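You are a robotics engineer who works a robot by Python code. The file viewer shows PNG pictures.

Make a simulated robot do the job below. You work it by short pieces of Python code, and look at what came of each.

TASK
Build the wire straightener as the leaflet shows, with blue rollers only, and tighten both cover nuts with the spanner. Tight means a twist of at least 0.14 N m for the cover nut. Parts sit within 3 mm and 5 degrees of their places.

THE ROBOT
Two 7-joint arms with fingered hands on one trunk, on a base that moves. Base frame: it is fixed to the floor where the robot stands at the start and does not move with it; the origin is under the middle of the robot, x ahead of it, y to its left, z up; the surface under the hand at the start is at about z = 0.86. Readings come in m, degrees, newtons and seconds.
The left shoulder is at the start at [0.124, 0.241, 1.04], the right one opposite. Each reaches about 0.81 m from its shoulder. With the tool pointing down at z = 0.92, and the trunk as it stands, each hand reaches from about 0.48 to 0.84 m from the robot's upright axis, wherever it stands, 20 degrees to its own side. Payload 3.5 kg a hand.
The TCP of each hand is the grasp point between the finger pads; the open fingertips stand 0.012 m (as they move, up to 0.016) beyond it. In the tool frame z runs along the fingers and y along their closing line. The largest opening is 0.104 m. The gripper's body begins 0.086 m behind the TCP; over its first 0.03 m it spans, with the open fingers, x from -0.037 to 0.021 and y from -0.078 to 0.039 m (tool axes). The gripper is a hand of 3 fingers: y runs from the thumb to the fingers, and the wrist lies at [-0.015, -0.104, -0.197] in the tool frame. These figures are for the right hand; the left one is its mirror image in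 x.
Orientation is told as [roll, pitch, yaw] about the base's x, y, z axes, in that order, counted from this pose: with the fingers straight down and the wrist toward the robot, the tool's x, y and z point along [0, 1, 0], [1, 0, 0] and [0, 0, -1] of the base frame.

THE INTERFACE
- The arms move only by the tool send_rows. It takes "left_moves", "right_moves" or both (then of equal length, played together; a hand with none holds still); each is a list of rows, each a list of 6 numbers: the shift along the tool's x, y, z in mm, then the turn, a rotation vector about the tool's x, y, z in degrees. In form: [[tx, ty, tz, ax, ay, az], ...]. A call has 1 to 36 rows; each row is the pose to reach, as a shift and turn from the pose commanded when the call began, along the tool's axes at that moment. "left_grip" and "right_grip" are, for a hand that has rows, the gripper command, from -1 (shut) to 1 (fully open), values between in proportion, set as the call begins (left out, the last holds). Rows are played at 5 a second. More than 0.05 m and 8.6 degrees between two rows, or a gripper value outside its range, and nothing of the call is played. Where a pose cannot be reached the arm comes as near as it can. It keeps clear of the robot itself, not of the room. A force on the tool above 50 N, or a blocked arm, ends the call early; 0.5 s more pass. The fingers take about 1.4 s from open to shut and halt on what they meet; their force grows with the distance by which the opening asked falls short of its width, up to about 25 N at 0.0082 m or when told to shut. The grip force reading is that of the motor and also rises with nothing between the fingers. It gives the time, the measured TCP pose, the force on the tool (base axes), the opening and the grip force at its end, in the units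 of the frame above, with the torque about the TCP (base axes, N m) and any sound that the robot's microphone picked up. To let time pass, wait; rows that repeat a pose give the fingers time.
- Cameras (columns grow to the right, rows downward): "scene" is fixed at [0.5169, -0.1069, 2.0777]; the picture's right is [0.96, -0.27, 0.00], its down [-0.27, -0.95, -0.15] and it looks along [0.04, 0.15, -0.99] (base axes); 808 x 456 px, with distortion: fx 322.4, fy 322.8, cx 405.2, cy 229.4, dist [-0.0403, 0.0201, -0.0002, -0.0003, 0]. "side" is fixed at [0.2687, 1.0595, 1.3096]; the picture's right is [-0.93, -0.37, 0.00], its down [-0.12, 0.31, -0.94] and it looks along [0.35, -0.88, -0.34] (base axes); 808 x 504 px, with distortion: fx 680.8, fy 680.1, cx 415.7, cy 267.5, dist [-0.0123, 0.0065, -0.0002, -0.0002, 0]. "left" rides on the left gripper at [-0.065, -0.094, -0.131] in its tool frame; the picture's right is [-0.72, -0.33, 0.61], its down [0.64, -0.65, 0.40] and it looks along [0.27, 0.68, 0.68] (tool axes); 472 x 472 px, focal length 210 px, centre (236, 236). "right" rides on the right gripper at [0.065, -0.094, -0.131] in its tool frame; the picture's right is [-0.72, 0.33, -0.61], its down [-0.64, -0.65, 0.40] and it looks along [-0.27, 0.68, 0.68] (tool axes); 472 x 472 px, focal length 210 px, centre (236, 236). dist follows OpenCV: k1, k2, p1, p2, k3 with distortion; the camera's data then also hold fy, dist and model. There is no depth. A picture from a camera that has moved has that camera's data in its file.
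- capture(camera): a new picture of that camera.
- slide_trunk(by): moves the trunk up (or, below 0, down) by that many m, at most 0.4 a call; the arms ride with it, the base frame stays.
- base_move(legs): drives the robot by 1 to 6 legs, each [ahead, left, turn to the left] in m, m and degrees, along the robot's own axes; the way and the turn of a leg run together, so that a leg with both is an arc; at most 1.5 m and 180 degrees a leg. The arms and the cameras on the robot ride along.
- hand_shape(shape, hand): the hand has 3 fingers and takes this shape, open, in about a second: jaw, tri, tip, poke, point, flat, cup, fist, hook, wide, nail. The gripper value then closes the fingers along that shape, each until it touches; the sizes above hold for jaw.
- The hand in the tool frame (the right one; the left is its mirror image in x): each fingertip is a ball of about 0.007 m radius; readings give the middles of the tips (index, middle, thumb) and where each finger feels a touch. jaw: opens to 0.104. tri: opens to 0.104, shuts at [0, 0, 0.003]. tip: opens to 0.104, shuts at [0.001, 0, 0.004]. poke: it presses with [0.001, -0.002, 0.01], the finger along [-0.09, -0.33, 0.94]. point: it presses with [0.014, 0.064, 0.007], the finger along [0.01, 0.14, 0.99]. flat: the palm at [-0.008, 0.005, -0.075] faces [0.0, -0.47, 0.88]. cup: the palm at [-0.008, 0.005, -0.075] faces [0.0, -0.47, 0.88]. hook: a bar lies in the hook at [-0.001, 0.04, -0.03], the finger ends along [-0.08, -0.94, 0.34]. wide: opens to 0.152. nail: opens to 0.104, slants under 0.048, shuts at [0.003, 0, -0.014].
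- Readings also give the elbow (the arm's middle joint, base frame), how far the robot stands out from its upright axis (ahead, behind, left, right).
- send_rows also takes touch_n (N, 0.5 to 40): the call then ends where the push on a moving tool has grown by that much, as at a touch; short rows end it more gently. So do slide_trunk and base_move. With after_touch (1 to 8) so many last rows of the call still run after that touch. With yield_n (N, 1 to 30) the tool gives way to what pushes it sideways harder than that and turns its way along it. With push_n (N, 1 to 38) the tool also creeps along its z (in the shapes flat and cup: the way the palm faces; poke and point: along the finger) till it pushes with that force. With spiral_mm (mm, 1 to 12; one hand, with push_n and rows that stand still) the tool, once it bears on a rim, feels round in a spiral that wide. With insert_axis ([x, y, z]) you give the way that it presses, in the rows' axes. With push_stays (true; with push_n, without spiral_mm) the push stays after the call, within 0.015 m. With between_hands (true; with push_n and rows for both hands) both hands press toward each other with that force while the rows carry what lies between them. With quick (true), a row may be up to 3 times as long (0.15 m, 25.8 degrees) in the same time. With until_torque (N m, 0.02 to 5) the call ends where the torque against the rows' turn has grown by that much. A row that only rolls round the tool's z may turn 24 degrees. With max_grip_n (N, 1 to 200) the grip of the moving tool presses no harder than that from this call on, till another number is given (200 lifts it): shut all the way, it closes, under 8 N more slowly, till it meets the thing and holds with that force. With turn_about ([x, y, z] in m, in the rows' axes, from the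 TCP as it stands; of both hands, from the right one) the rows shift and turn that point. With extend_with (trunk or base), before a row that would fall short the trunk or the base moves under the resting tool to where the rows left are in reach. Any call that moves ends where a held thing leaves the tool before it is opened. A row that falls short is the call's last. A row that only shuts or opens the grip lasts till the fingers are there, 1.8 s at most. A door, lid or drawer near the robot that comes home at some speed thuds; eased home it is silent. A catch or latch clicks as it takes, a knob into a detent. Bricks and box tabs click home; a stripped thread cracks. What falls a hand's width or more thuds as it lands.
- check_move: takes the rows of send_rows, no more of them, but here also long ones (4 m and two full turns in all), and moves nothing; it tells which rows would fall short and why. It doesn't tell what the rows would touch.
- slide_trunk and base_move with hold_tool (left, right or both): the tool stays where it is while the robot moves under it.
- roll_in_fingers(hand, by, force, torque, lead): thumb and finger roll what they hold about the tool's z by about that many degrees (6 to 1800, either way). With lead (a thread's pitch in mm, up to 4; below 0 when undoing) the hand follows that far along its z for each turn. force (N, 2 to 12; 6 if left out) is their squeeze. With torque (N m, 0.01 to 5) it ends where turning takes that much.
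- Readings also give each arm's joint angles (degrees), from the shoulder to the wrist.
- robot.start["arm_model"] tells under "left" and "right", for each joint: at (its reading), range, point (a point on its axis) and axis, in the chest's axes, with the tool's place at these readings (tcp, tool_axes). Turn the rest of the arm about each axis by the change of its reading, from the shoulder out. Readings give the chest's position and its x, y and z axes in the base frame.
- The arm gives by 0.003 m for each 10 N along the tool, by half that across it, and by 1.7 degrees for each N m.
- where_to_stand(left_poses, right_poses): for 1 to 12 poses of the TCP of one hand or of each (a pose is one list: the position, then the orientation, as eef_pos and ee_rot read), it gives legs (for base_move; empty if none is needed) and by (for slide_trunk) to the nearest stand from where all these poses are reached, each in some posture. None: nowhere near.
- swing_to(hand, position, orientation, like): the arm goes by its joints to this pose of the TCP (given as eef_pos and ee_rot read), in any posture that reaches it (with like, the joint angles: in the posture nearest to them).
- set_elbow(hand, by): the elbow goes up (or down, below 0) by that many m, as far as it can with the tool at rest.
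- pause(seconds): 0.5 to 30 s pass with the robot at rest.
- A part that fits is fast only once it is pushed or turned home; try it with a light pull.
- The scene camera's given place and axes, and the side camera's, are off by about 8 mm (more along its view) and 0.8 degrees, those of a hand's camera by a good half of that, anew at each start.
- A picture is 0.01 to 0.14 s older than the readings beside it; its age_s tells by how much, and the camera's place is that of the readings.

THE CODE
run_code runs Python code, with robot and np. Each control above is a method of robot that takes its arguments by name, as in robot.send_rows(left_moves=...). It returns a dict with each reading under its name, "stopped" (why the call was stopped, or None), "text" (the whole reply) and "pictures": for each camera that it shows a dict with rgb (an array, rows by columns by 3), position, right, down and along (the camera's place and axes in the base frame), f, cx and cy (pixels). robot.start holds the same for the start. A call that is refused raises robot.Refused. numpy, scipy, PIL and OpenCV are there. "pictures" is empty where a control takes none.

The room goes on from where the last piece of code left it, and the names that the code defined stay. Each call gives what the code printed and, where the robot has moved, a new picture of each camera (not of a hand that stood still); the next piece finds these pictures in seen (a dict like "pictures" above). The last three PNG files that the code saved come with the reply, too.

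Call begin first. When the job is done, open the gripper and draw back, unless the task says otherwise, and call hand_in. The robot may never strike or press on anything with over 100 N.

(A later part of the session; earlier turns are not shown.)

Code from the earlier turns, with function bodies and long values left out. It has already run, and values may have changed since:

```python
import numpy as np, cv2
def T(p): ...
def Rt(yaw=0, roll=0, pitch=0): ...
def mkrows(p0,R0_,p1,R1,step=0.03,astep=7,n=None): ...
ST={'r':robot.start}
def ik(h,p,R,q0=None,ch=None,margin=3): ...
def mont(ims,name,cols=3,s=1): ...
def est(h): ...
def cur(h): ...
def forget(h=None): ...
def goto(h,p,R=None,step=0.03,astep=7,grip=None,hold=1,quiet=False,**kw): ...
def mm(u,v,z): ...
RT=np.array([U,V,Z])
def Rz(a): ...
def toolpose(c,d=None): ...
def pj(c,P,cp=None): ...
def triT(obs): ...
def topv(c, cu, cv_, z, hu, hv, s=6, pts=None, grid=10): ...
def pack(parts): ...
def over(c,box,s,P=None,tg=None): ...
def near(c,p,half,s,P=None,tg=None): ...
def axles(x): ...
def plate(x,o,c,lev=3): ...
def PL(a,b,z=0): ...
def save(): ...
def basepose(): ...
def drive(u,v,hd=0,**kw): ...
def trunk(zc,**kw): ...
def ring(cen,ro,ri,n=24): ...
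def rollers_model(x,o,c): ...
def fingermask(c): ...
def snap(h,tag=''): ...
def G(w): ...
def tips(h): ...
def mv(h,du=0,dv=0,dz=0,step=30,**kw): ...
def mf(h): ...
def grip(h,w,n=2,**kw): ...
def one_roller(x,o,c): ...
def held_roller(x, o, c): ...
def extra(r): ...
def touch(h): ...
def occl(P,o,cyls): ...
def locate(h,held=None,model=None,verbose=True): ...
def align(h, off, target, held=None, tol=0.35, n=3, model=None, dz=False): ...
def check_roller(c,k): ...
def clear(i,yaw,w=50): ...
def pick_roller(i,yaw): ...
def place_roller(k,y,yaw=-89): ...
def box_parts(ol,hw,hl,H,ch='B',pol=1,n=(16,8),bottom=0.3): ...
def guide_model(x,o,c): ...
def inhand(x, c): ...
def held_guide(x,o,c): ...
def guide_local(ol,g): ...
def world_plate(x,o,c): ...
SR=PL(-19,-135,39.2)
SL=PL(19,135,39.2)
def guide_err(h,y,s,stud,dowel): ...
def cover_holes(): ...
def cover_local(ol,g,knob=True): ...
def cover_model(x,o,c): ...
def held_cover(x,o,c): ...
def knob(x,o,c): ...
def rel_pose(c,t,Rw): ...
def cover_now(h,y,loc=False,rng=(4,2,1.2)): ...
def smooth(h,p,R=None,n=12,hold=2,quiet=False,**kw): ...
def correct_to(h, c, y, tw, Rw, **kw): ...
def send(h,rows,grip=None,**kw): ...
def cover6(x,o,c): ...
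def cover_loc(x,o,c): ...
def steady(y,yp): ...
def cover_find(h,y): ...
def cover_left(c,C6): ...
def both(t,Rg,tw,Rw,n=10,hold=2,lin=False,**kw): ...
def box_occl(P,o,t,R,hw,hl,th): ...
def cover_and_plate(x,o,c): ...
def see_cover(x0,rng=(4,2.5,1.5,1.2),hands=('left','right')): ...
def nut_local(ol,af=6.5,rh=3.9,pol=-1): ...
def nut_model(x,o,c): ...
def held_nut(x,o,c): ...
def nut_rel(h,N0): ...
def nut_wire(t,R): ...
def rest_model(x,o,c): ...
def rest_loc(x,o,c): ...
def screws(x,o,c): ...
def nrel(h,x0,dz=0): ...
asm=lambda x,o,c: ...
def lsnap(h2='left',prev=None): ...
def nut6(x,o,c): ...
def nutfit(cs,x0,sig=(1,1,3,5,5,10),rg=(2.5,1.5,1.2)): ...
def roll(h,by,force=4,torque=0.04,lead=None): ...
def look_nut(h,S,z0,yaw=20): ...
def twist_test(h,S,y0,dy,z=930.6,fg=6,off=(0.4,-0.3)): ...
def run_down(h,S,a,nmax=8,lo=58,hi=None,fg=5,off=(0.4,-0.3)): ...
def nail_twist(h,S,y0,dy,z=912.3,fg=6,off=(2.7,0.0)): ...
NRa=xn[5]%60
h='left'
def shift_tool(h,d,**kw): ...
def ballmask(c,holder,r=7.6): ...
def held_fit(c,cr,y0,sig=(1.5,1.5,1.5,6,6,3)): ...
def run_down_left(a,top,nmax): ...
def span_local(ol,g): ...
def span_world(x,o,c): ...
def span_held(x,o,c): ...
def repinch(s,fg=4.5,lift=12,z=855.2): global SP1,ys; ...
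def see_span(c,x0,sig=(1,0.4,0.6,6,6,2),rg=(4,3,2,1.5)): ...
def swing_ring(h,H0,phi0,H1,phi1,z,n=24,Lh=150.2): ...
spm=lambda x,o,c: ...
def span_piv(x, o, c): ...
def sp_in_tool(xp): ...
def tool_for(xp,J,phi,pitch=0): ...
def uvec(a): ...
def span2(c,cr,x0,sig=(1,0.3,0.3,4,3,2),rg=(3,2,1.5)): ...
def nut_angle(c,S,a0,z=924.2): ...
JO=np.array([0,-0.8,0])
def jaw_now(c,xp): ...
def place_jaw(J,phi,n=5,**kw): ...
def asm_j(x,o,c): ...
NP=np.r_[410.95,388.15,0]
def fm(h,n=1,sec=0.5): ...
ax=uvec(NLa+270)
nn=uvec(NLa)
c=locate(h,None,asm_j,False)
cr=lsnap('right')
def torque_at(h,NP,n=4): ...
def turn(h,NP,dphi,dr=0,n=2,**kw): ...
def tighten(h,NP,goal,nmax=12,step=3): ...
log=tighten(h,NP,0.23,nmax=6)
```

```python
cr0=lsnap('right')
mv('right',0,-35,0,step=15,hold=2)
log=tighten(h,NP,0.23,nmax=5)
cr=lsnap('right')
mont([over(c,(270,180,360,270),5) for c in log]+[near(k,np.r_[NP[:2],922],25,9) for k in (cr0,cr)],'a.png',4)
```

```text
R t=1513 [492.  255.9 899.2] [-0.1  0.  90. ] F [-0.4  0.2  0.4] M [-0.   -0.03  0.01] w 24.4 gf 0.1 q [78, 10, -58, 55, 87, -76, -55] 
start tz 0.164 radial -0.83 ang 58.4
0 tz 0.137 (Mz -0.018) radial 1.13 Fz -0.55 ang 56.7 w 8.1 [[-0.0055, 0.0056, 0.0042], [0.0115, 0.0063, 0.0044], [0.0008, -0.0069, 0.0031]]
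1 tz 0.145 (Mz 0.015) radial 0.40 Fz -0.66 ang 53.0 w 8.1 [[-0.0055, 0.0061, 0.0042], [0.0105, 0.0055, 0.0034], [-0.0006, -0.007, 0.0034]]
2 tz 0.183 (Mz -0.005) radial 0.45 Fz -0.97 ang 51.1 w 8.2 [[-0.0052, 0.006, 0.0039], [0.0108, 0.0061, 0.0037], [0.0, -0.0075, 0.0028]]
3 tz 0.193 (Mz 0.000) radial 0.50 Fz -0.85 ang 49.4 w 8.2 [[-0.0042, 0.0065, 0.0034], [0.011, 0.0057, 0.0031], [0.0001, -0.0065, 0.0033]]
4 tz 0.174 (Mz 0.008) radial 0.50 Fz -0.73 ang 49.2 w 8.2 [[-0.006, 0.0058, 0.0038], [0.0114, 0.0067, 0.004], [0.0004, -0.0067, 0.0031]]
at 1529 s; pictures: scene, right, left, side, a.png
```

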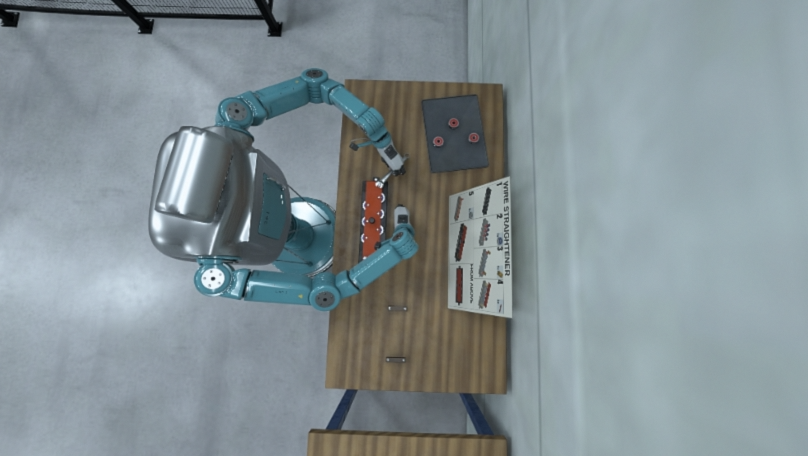

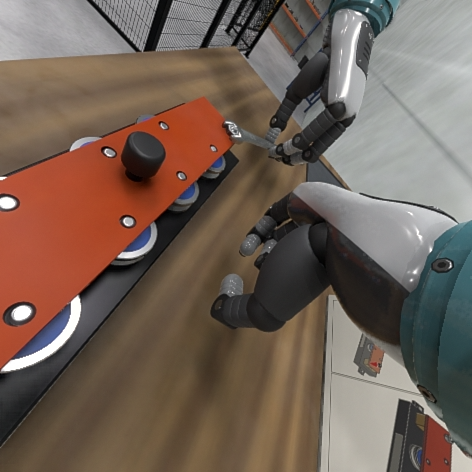

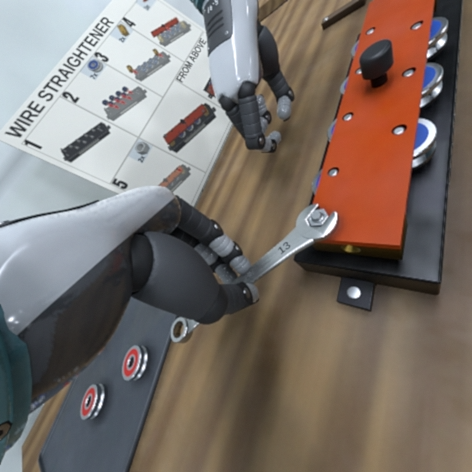

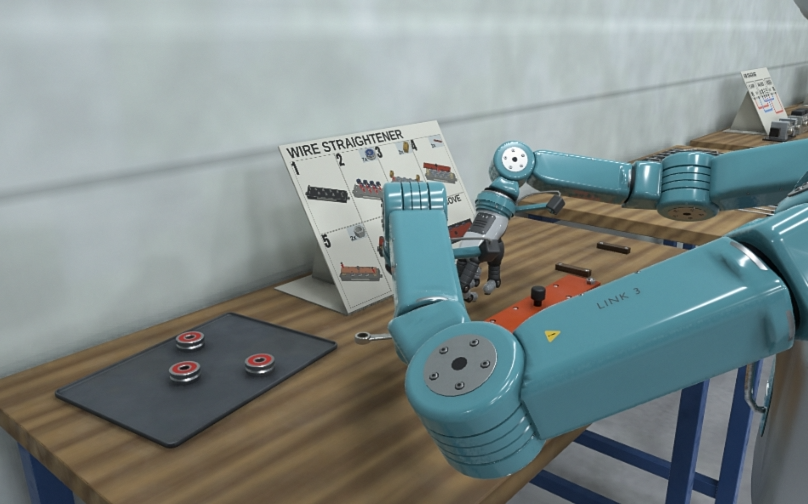

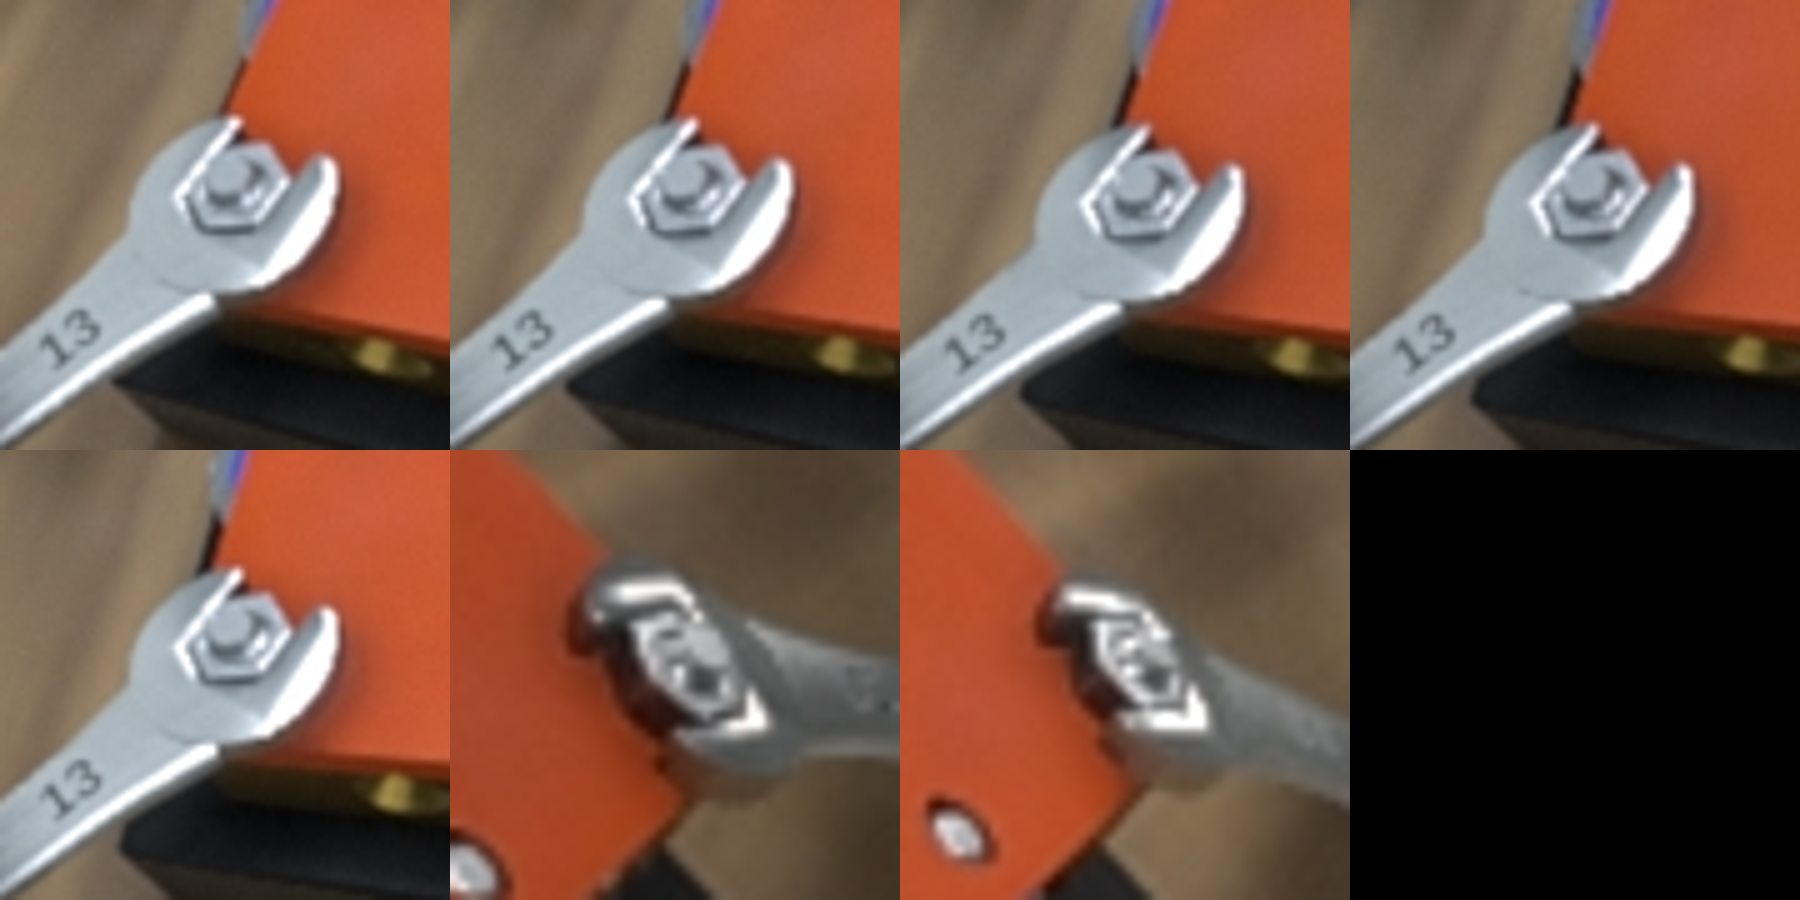

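```python
log=tighten(h,NP,0.215,nmax=6,step=4)
tz,fr,F,M,ang=torque_at(h,NP,n=10); print('held torque %.3f radial %.2f'%(tz,fr),np.round(F,2),np.round(M,3),ang)
mont([over(c,(270,180,360,270),5) for c in log],'a.png',4)
```

```text
start tz 0.164 radial 0.50 ang 49.2
0 tz 0.199 (Mz -0.007) radial -0.58 Fz -0.58 ang 46.2 w 8.2 [[-0.0052, 0.0057, 0.0035], [0.0107, 0.0057, 0.0038], [-0.0001, -0.0074, 0.003]]
1 tz 0.176 (Mz -0.015) radial 0.22 Fz -0.56 ang 44.6 w 8.2 [[-0.0048, 0.0061, 0.0035], [0.011, 0.0059, 0.0041], [0.0002, -0.007, 0.0041]]
2 tz 0.207 (Mz 0.005) radial 0.02 Fz -0.72 ang 42.7 w 8.2 [[-0.005, 0.0059, 0.0037], [0.0111, 0.006, 0.0032], [0.0002, -0.0072, 0.0026]]
3 tz 0.225 (Mz 0.040) radial 0.61 Fz -0.73 ang 40.9 w 8.7 [[-0.0063, 0.0062, 0.0046], [0.0109, 0.0066, 0.004], [0.0002, -0.0071, 0.0025]]
held torque 0.214 radial 1.08 [-0.85  2.64 -0.78] [0.01  0.003 0.019] 40.89747388245822
at 1547 s; pictures: scene, left, side, a.png
```

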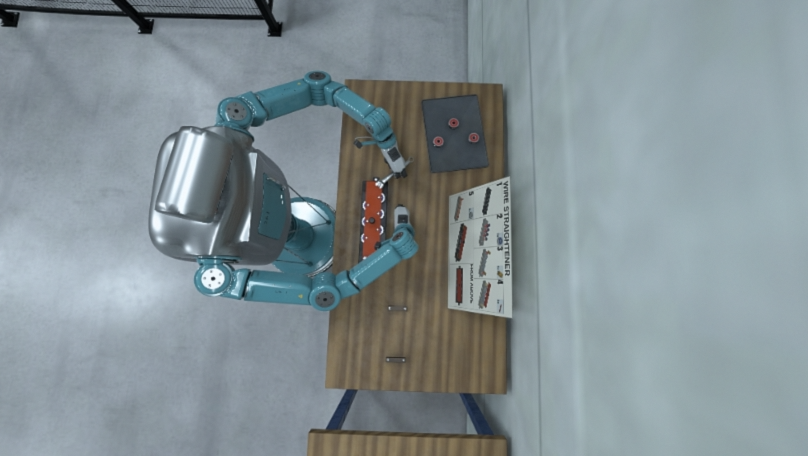

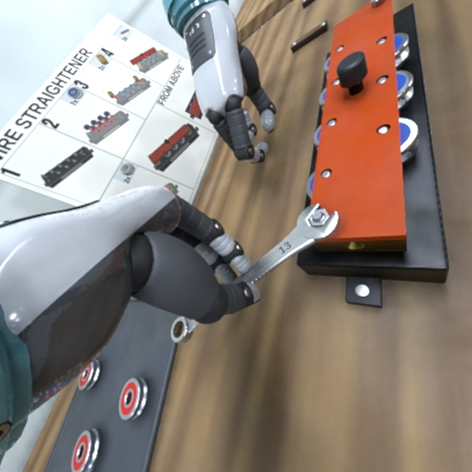

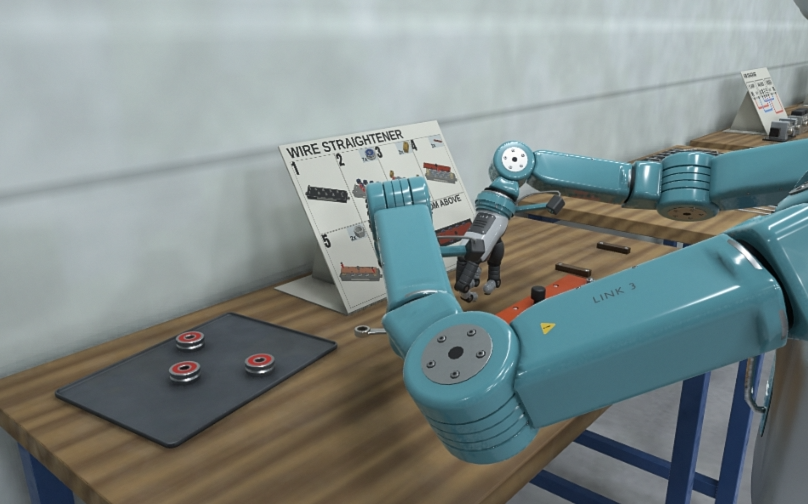

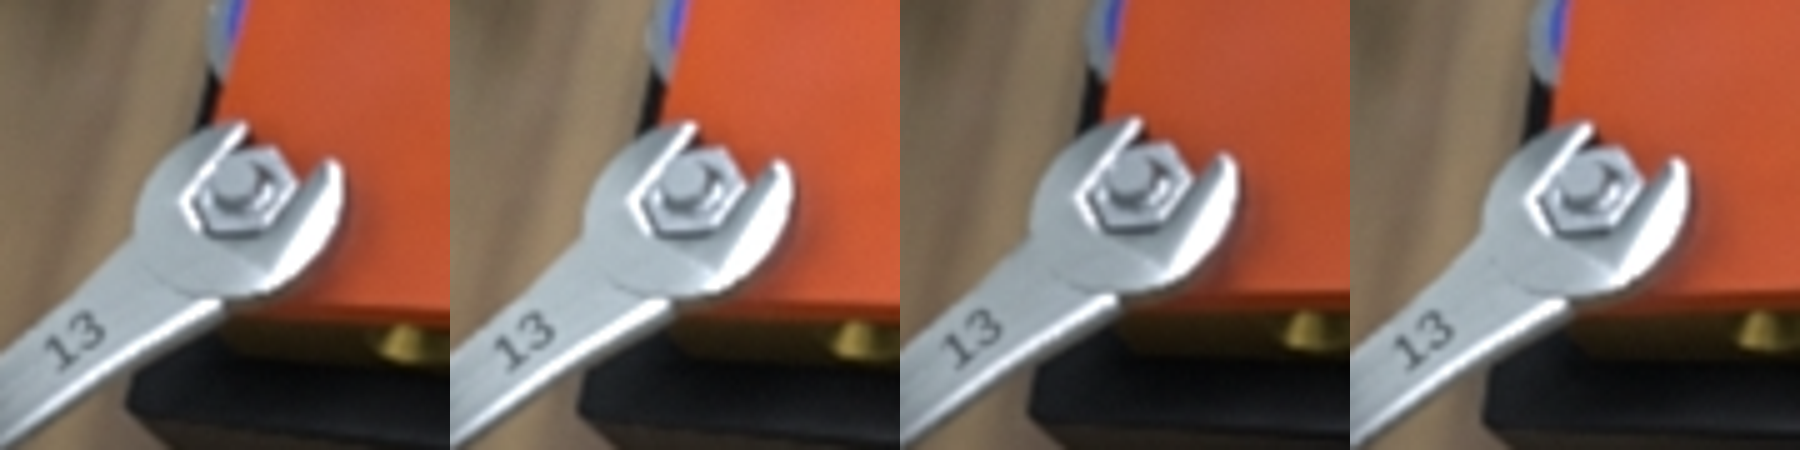

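```python
def unload_and_leave(h,NP):
    for d in (-2.5,-2.0):
        turn(h,NP,d); tz,fr,F,M,ang=torque_at(h,NP,n=2); print('back: tz %.3f radial %.2f ang %.1f'%(tz,fr,ang))
        if tz<-0.03: break
    ax=uvec(ang-1.5+195)
    for i in range(4):
        mv(h,*(-ax*(3 if i<2 else 7)),step=3,hold=3,quiet=True); f=mf(h); print(i,np.round(T(est(h)[0])*1000,1),'F along %.2f across %.2f z %.2f'%(f@ax,f@uvec(ang-1.5+285),f[2]))
        assert np.linalg.norm(f)<3.5
    mv(h,0,0,14,step=5,hold=2,quiet=True); print(tips(h),touch(h))
unload_and_leave(h,NP)
c=locate(h,None,asm_j); cr=lsnap('right')
xn=nut_angle(c,SL,31); x_,ims=span2(c,cr,np.array([75.2,0.5,3.65,1.5,1.2,0.4]))
mont(ims+[near(c,xn[:3],14,18,nut_wire(xn[:3],Rz(xn[5])))],'a.png',2)
```

```text
back: tz 0.007 radial 2.70 ang 43.2
back: tz 0.007 radial 2.56 ang 44.4
0 [466.1 443.  923. ] F along -0.07 across -0.48 z -0.49
1 [468.1 446.3 923.5] F along 0.06 across -0.22 z -0.79
2 [471.1 451.8 924.1] F along -0.16 across -0.38 z -0.58
3 [474.6 457.3 924.6] F along 0.14 across -0.38 z -0.73
[[-6.2, 12.4, 4.6], [10.8, 11.9, 4.0], [0.0, -12.6, 2.5]] ['left_touch: [[-0.0067, 0.0065, 0.0044], [0.0111, 0.0065, 0.0046], [0.0002, -0.005, 0.003]]']
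  locate n 232 med 0.22 d [-0.04  0.9   0.03  0.06  0.04 -0.08] sd [0.09 0.19 0.24]
fit n 24 med|r| 0.30 x [410.94 388.61 924.2    0.     0.    30.17] sd [0.08 0.1  2.22]
fit n 69 med|r| 0.16 x [75.01  0.32  3.33  3.05  1.52 -0.23] sd [0.25 0.18 0.17 0.57 0.17 0.12]
  jaw [420.98 407.01 936.07] ypr [43.6  0.5  1.8]
at 1556 s; pictures: scene, left, side, a.png
```

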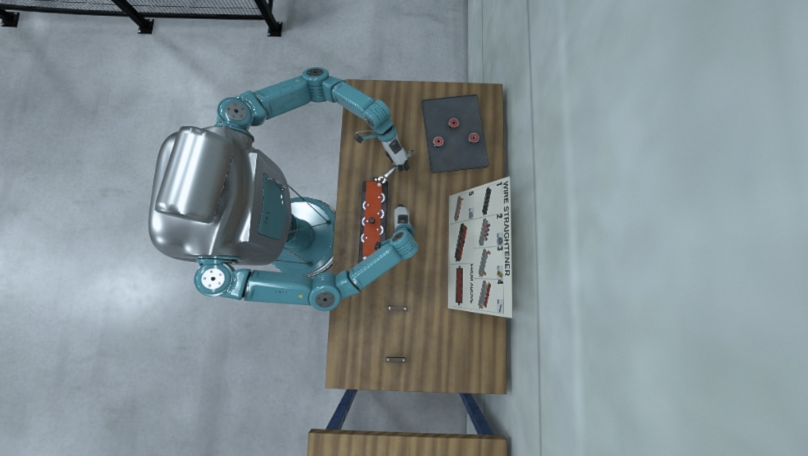

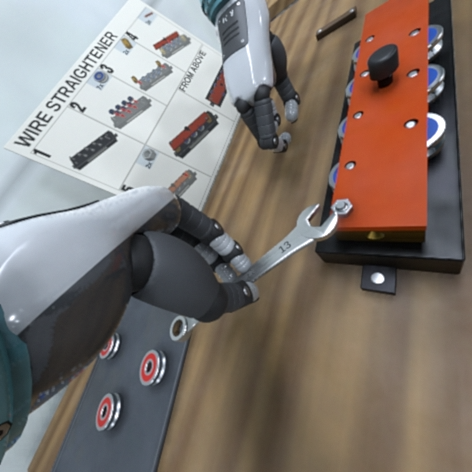

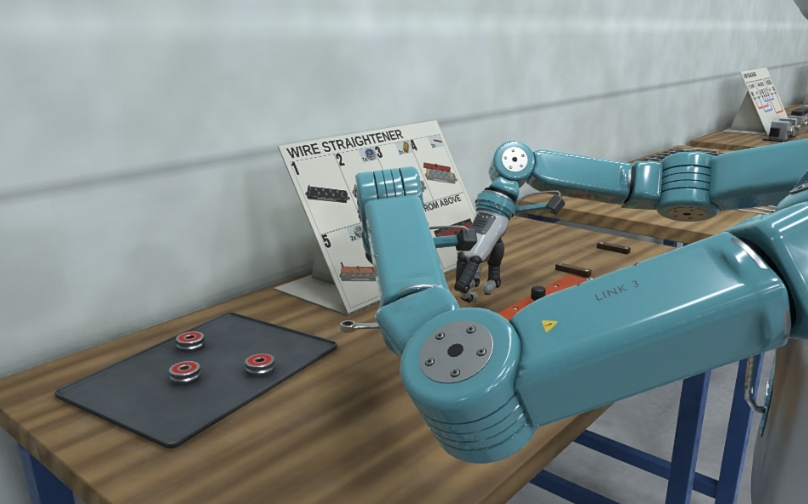

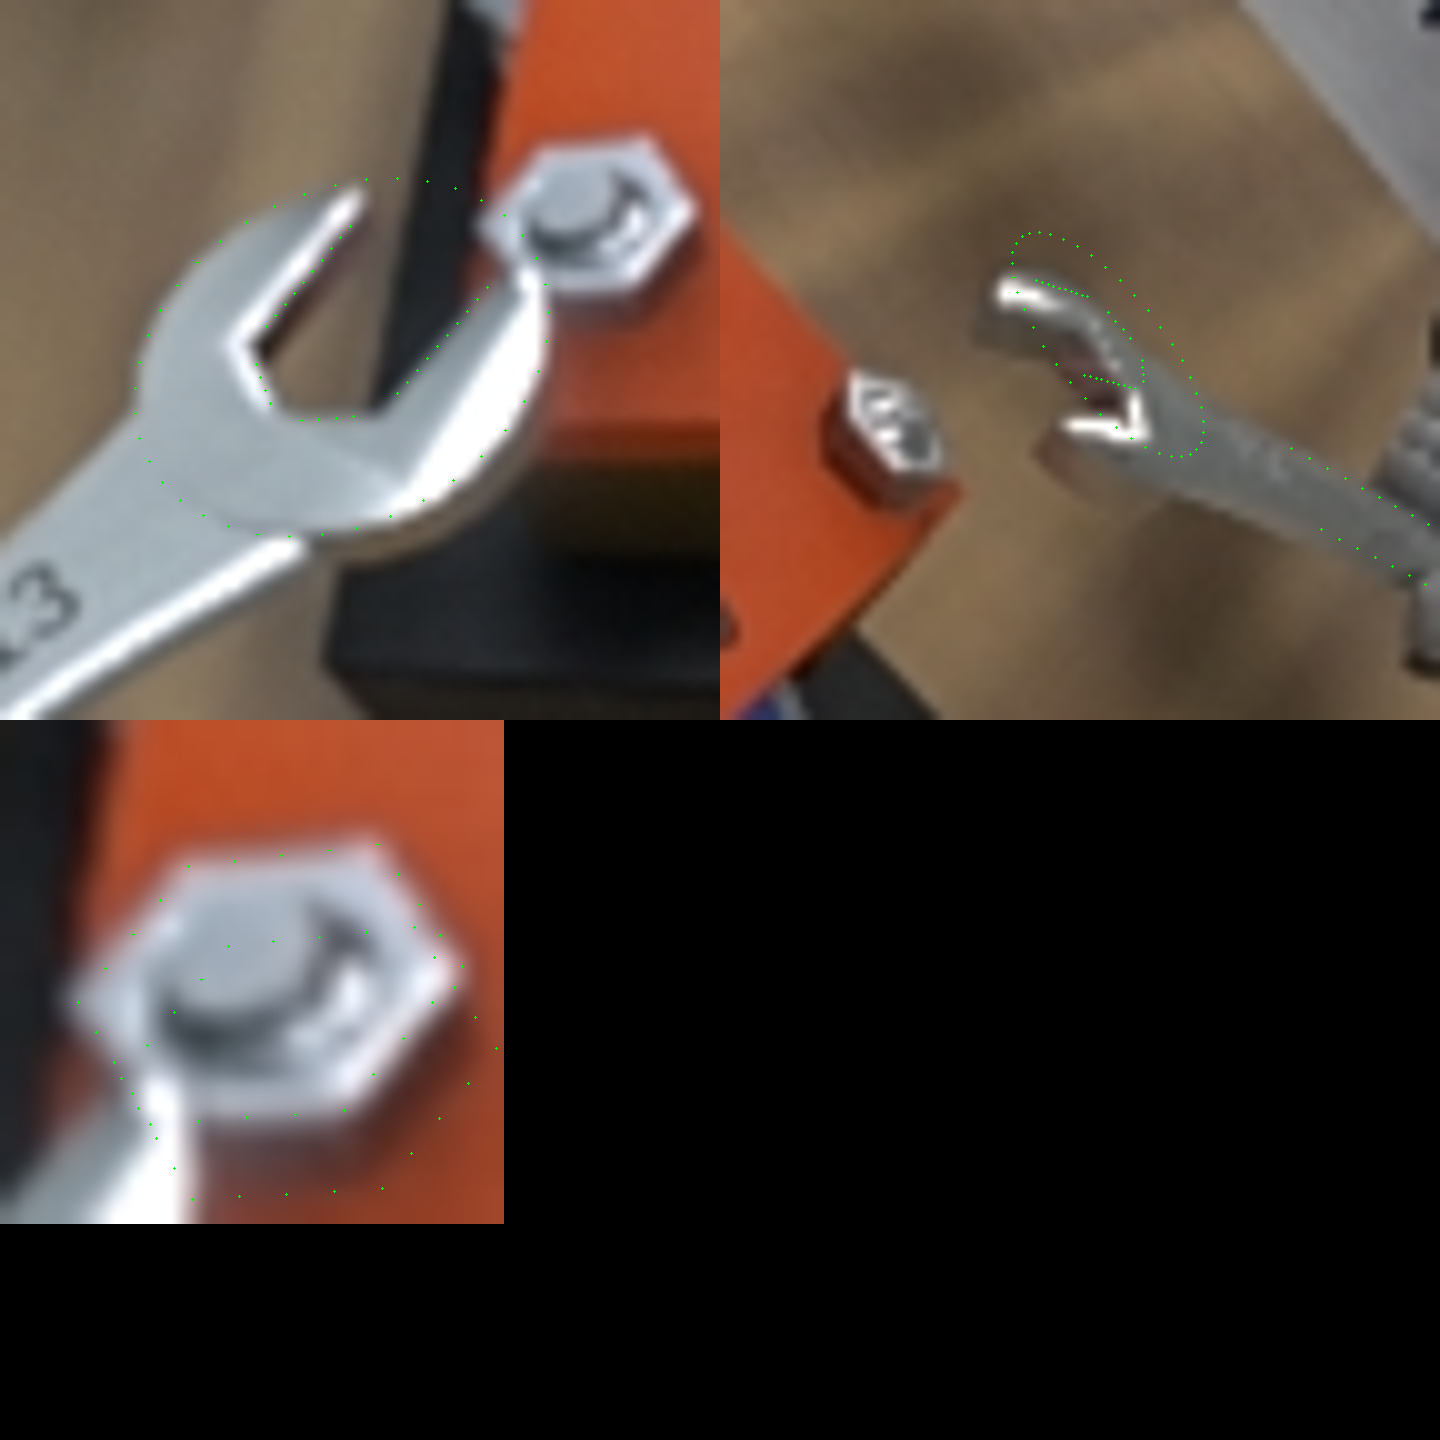

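```python
NLfinal=xn[5]
t,Rst=sp_in_tool(x_); p,R=toolpose(c); Pj=p+R@t
def px(cam,X,Y,half=36,s=10): return np.round(pj(cam,Pj))-half+np.array([X,Y])/s-.5
for nm,a_,b_,own in (('far corner',(240,350),(421,436),[4.0,-6.9]),('far tip',(358,195),(347,425),[-9.8,-6.9])):
    Pq,res=triT([(c,px(c,*a_)),(cr,px(cr,*b_))]); m=p+R@(t+Rst@(JO+Rz(15)@np.r_[own,3.0]))
    print(nm,np.round(Pq,1),res,'model',np.round(m,1),'diff in tool',np.round(R.T@(Pq-m),1))
for dp,dy in ((2.5,-2),(1.5,-1),(3.5,-2.5)):
    x2,ims=span2(c,cr,x_+[0,0,0,-1.5,dp,dy],rg=(2,1.5))
x2,ims=span2(c,cr,x_+[0,0,0,-1.5,2.5,-2],rg=(2,1.5)); mont(ims,'a.png',2)
```

```text
far corner [431.  405.5 936.2] [array([-0.5, -0. ]), array([-0.3, -0.1])] model [429.6 406.2 938.8] diff in tool [0.6 1.4 2.7]
far tip [424.1 392.5 936.1] [array([-0.6,  0. ]), array([-0.4, -0.2])] model [422.4 394.4 938.8] diff in tool [0.  2.5 2.8]
fit n 79 med|r| 0.24 x [75.18  0.42  3.19  0.38  4.28 -2.03] sd [0.22 0.2  0.2  0.48 0.15 0.13]
  jaw [422.68 405.13 932.65] ypr [45.5 -2.2 -0.8]
fit n 88 med|r| 0.31 x [75.35  0.81  3.76  1.08  3.85 -1.71] sd [0.23 0.19 0.19 0.49 0.14 0.11]
  jaw [422.5  404.99 932.64] ypr [45.2 -1.8 -0.2]
fit n 78 med|r| 0.24 x [75.17  0.49  3.16  0.37  4.28 -1.98] sd [0.22 0.2  0.2  0.48 0.15 0.13]
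  jaw [422.69 405.13 932.67] ypr [45.4 -2.2 -0.8]
fit n 79 med|r| 0.24 x [75.18  0.42  3.19  0.38  4.28 -2.03] sd [0.22 0.2  0.2  0.48 0.15 0.13]
  jaw [422.68 405.13 932.65] ypr [45.5 -2.2 -0.8]
at 1556 s; pictures: a.png
```

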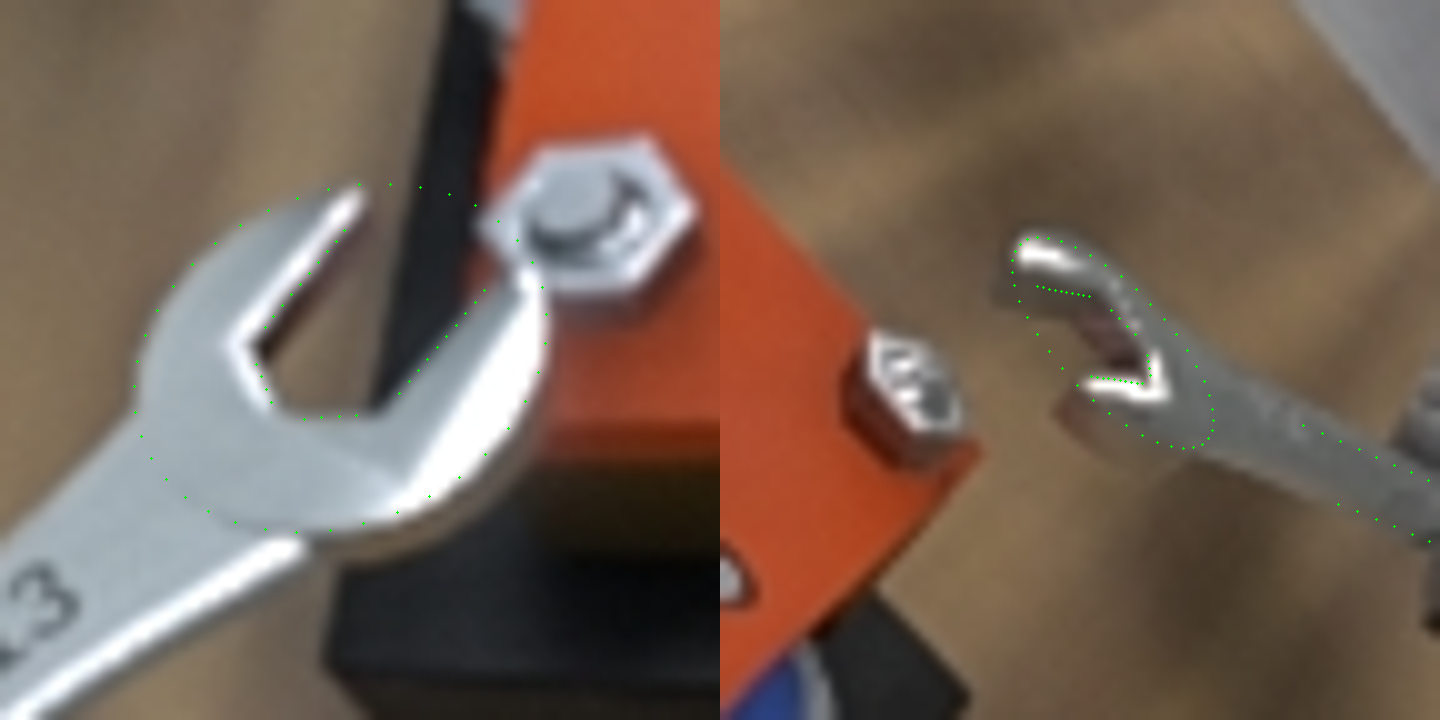

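```python
xp=np.array([75.2,0.45,3.25,0.5,4.1,-1.9])
mv('right',0,-40,95,step=25,hold=0,quiet=True)
goto('right',mm(410,65,1000),Rt(75),step=0.03,hold=0)
smooth(h,mm(480,440,985),Rt(-45),n=8)
drive(-0.085,0.20,0); forget()
goto('right',mm(400,-15,990),Rt(75),step=0.03,hold=0,quiet=True)
goto('right',mm(400,-15,900),Rt(75),step=0.015,hold=2,touch_n=8)
NP=np.r_[368.85,119.1,0]; phi=NRa+15; PIT=-6
def place_jaw(J,phi,n=5,pitch=0,**kw):
    return smooth(h,*tool_for(xp,np.array(J)-Rz(phi)@JO,phi,pitch),n=n,**kw)
J=NP-24*uvec(phi+195)+[0,0,972]
for ph in (phi,20,-5):
    q,e=ik(h,*tool_for(xp,NP+[0,0,922],ph,PIT)); print(ph,np.round(q).astype(int),round(e,1))
place_jaw(J,phi,n=18,pitch=PIT); print(touch(h))
J[2]=936; place_jaw(J,phi,n=8,pitch=PIT,touch_n=4)
c=locate(h,None,asm_j); cr=lsnap('right')
x2,ims=span2(c,cr,xp,rg=(2,1.5)); xn=nut_angle(c,SR,NRa)
mont(ims+[near(c,xn[:3],18,20,nut_wire(xn[:3],Rz(xn[5]))),topv(c,374,128,924.2,25,25,s=14,grid=5)],'a.png',2)
```

```text
R t=1560 [ 413.4   66.  1001.7] [-0.1  0.1 74.9] F [ 0.1  0.8 -0.4] M [ 0.03  0.02 -0.03] w 24.4 gf 0.0 q [73, 48, -45, 97, 96, -84, -33] 
L t=1562 [480.3 439.6 984.6] [ -0.2  -0.1 -45.2] F [-0.5 -0.4 -0.7] M [0.01 0.01 0.01] w 7.7 gf 10.3 q [73, 38, -48, 95, 70, -77, 1] 
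base [-0.087  0.203 -0.4  ] chest [-0.026  0.2    1.167]  
R t=1568 [397.5 -16.7 900. ] [ 0.1  0.2 75.1] F [0.4 0.5 0. ] M [-0.02 -0.02 -0.01] w 24.4 gf 0.1 q [58, 53, -47, 103, 90, -72, -37] 
51.22882648125454 [ 80  21 -74 106  49 -76  41] 0.0
20 [ 84  16 -76  87  76 -61  -5] 0.0
-5 [ 88   5 -78  65  98 -66 -44] 0.0
L t=1572 [424.1 199.8 983.3] [  1.8  -0.4 -40.9] F [-0.3 -0.8  0.1] M [0.03 0.01 0.  ] w 8.4 gf 10.9 q [75, 19, -58, 107, 50, -86, 31] 
['left_touch: [[-0.0058, 0.0072, 0.0041], [0.0108, 0.0076, 0.0039], [-0.0014, -0.0069, 0.0033]]']
L t=1574 [423.5 200.5 945.1] [  1.8  -0.4 -40.9] F [ 0.5  0.2 -1.7] M [ 0.03 -0.02 -0.02] w 8.4 gf 10.9 q [71, 20, -60, 107, 46, -82, 30] 
  locate n 86 med 0.41 d [ 0.44  0.66  0.02 -0.01  0.02 -0.01] sd [0.1  0.09 0.17]
fit n 83 med|r| 0.22 x [75.48  0.33  3.02  0.77  3.77 -1.7 ] sd [0.23 0.18 0.19 0.52 0.15 0.12]
  jaw [377.67 142.34 935.06] ypr [50.8 -5.5  0.4]
fit n 24 med|r| 0.32 x [368.77 119.37 924.2    0.     0.    33.68] sd [0.09 0.09 2.33]
at 1574 s; pictures: scene, right, left, side, a.png
```

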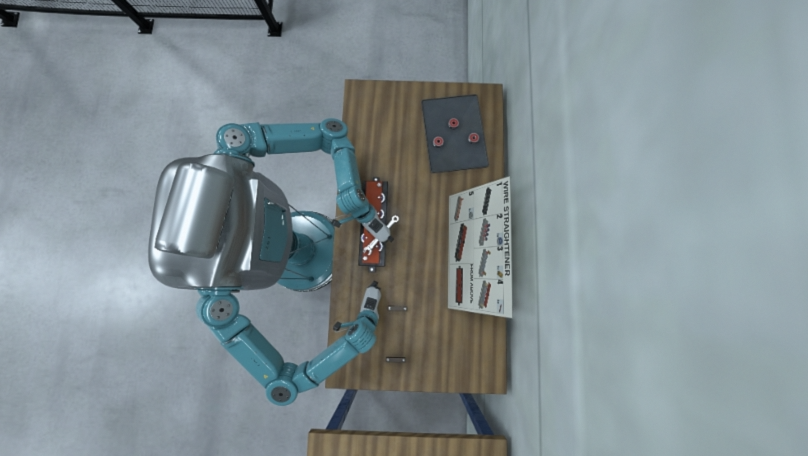

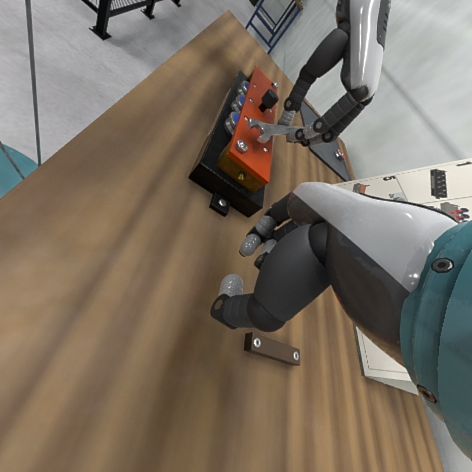

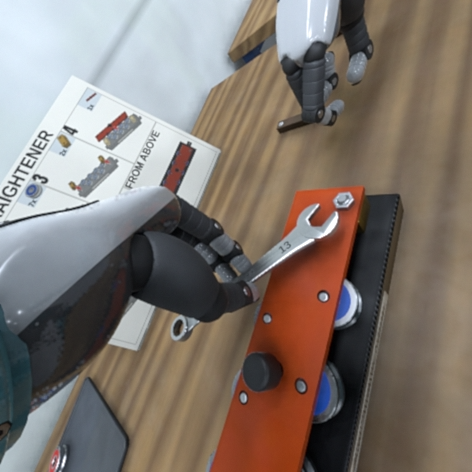

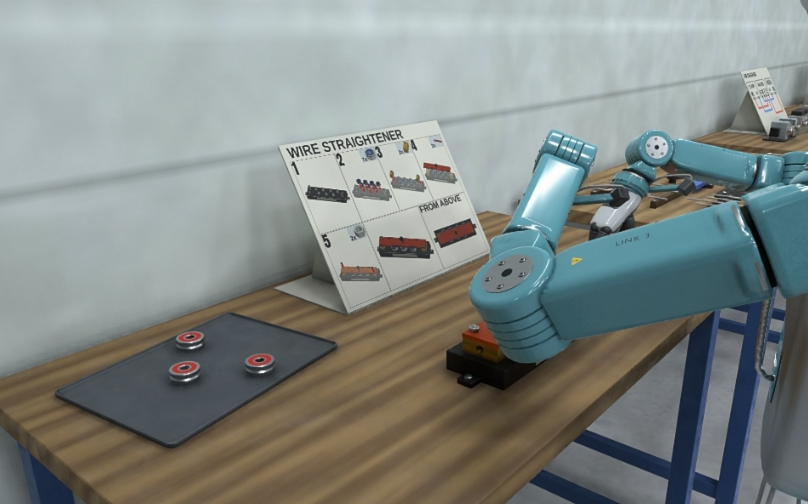

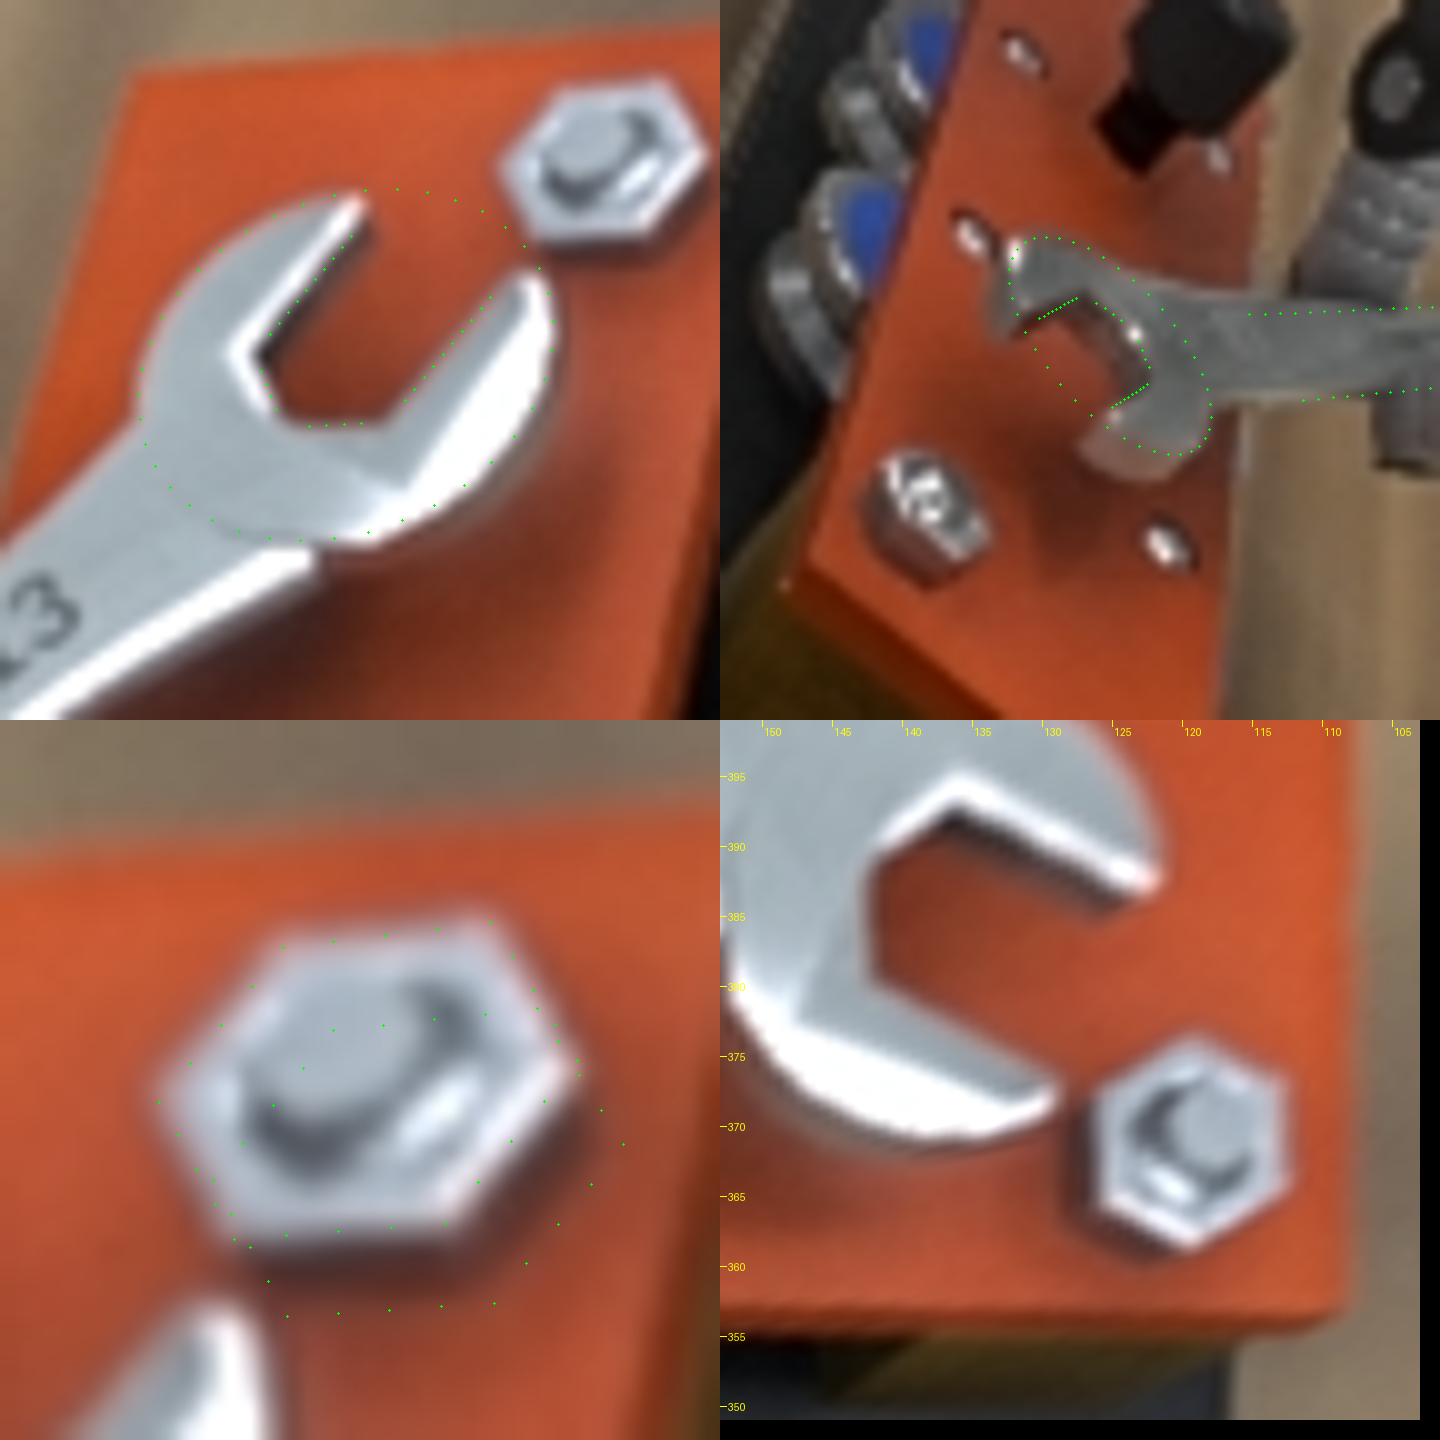

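```python
xp=x2.copy(); NRa=33.9; phi=NRa+15; NP=np.r_[368.8,119.2,0]
ax=uvec(phi+195); nn=uvec(phi+285)
J=NP-18*ax+[0,0,926]; place_jaw(J,phi,n=5,pitch=PIT,touch_n=4)
J[2]=922.5
for k in range(2):
    c=locate(h,None,asm_j,False); Jn,ypr=jaw_now(c,xp); e=J-Jn; print(np.round(e,2),np.round(ypr,1),np.round(toolpose(c)[0],1))
    if np.abs(e).max()>0.45: mv(h,*e,step=2,hold=4,quiet=True); print(mf(h))
c=locate(h,None,asm_j,False); cr=lsnap('right'); x2,ims=span2(c,cr,xp,rg=(2,1.5)); Jn,ypr=jaw_now(c,x2); d=NP-Jn; print('along',d@ax,'across',d@nn,Jn,touch(h))
mont(ims,'a.png',2)
```

```text
L t=1576 [424.6 193.2 936. ] [  2.1  -0.7 -43. ] F [-0.7  0.3 -0.3] M [ 0.01 -0.02 -0.01] w 8.4 gf 10.9 q [70, 19, -61, 106, 46, -80, 28] 
[-0.01 -0.58 -2.64] [48.8 -5.9 -0. ] [425.2 193.1 935.9]
[-0.13 -0.13 -0.98]
[ 0.84  0.47 -1.38] [48.9 -6.  -0. ] [424.3 192.1 934.7]
[ 0.07 -0.01 -0.51]
fit n 87 med|r| 0.30 x [75.52  0.32  2.87  1.18  3.75 -1.32] sd [0.23 0.18 0.2  0.52 0.17 0.12]
  jaw [375.89 135.8  921.85] ypr [48.5 -5.9  0.4]
along 17.81100561866237 across 0.16116561003135346 [376.491  135.2657 921.847 ] ['left_touch: [[-0.0053, 0.0071, 0.0048], [0.0112, 0.0076, 0.004], [-0.0001, -0.0075, 0.003]]']
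at 1578 s; pictures: scene, left, side, a.png
```

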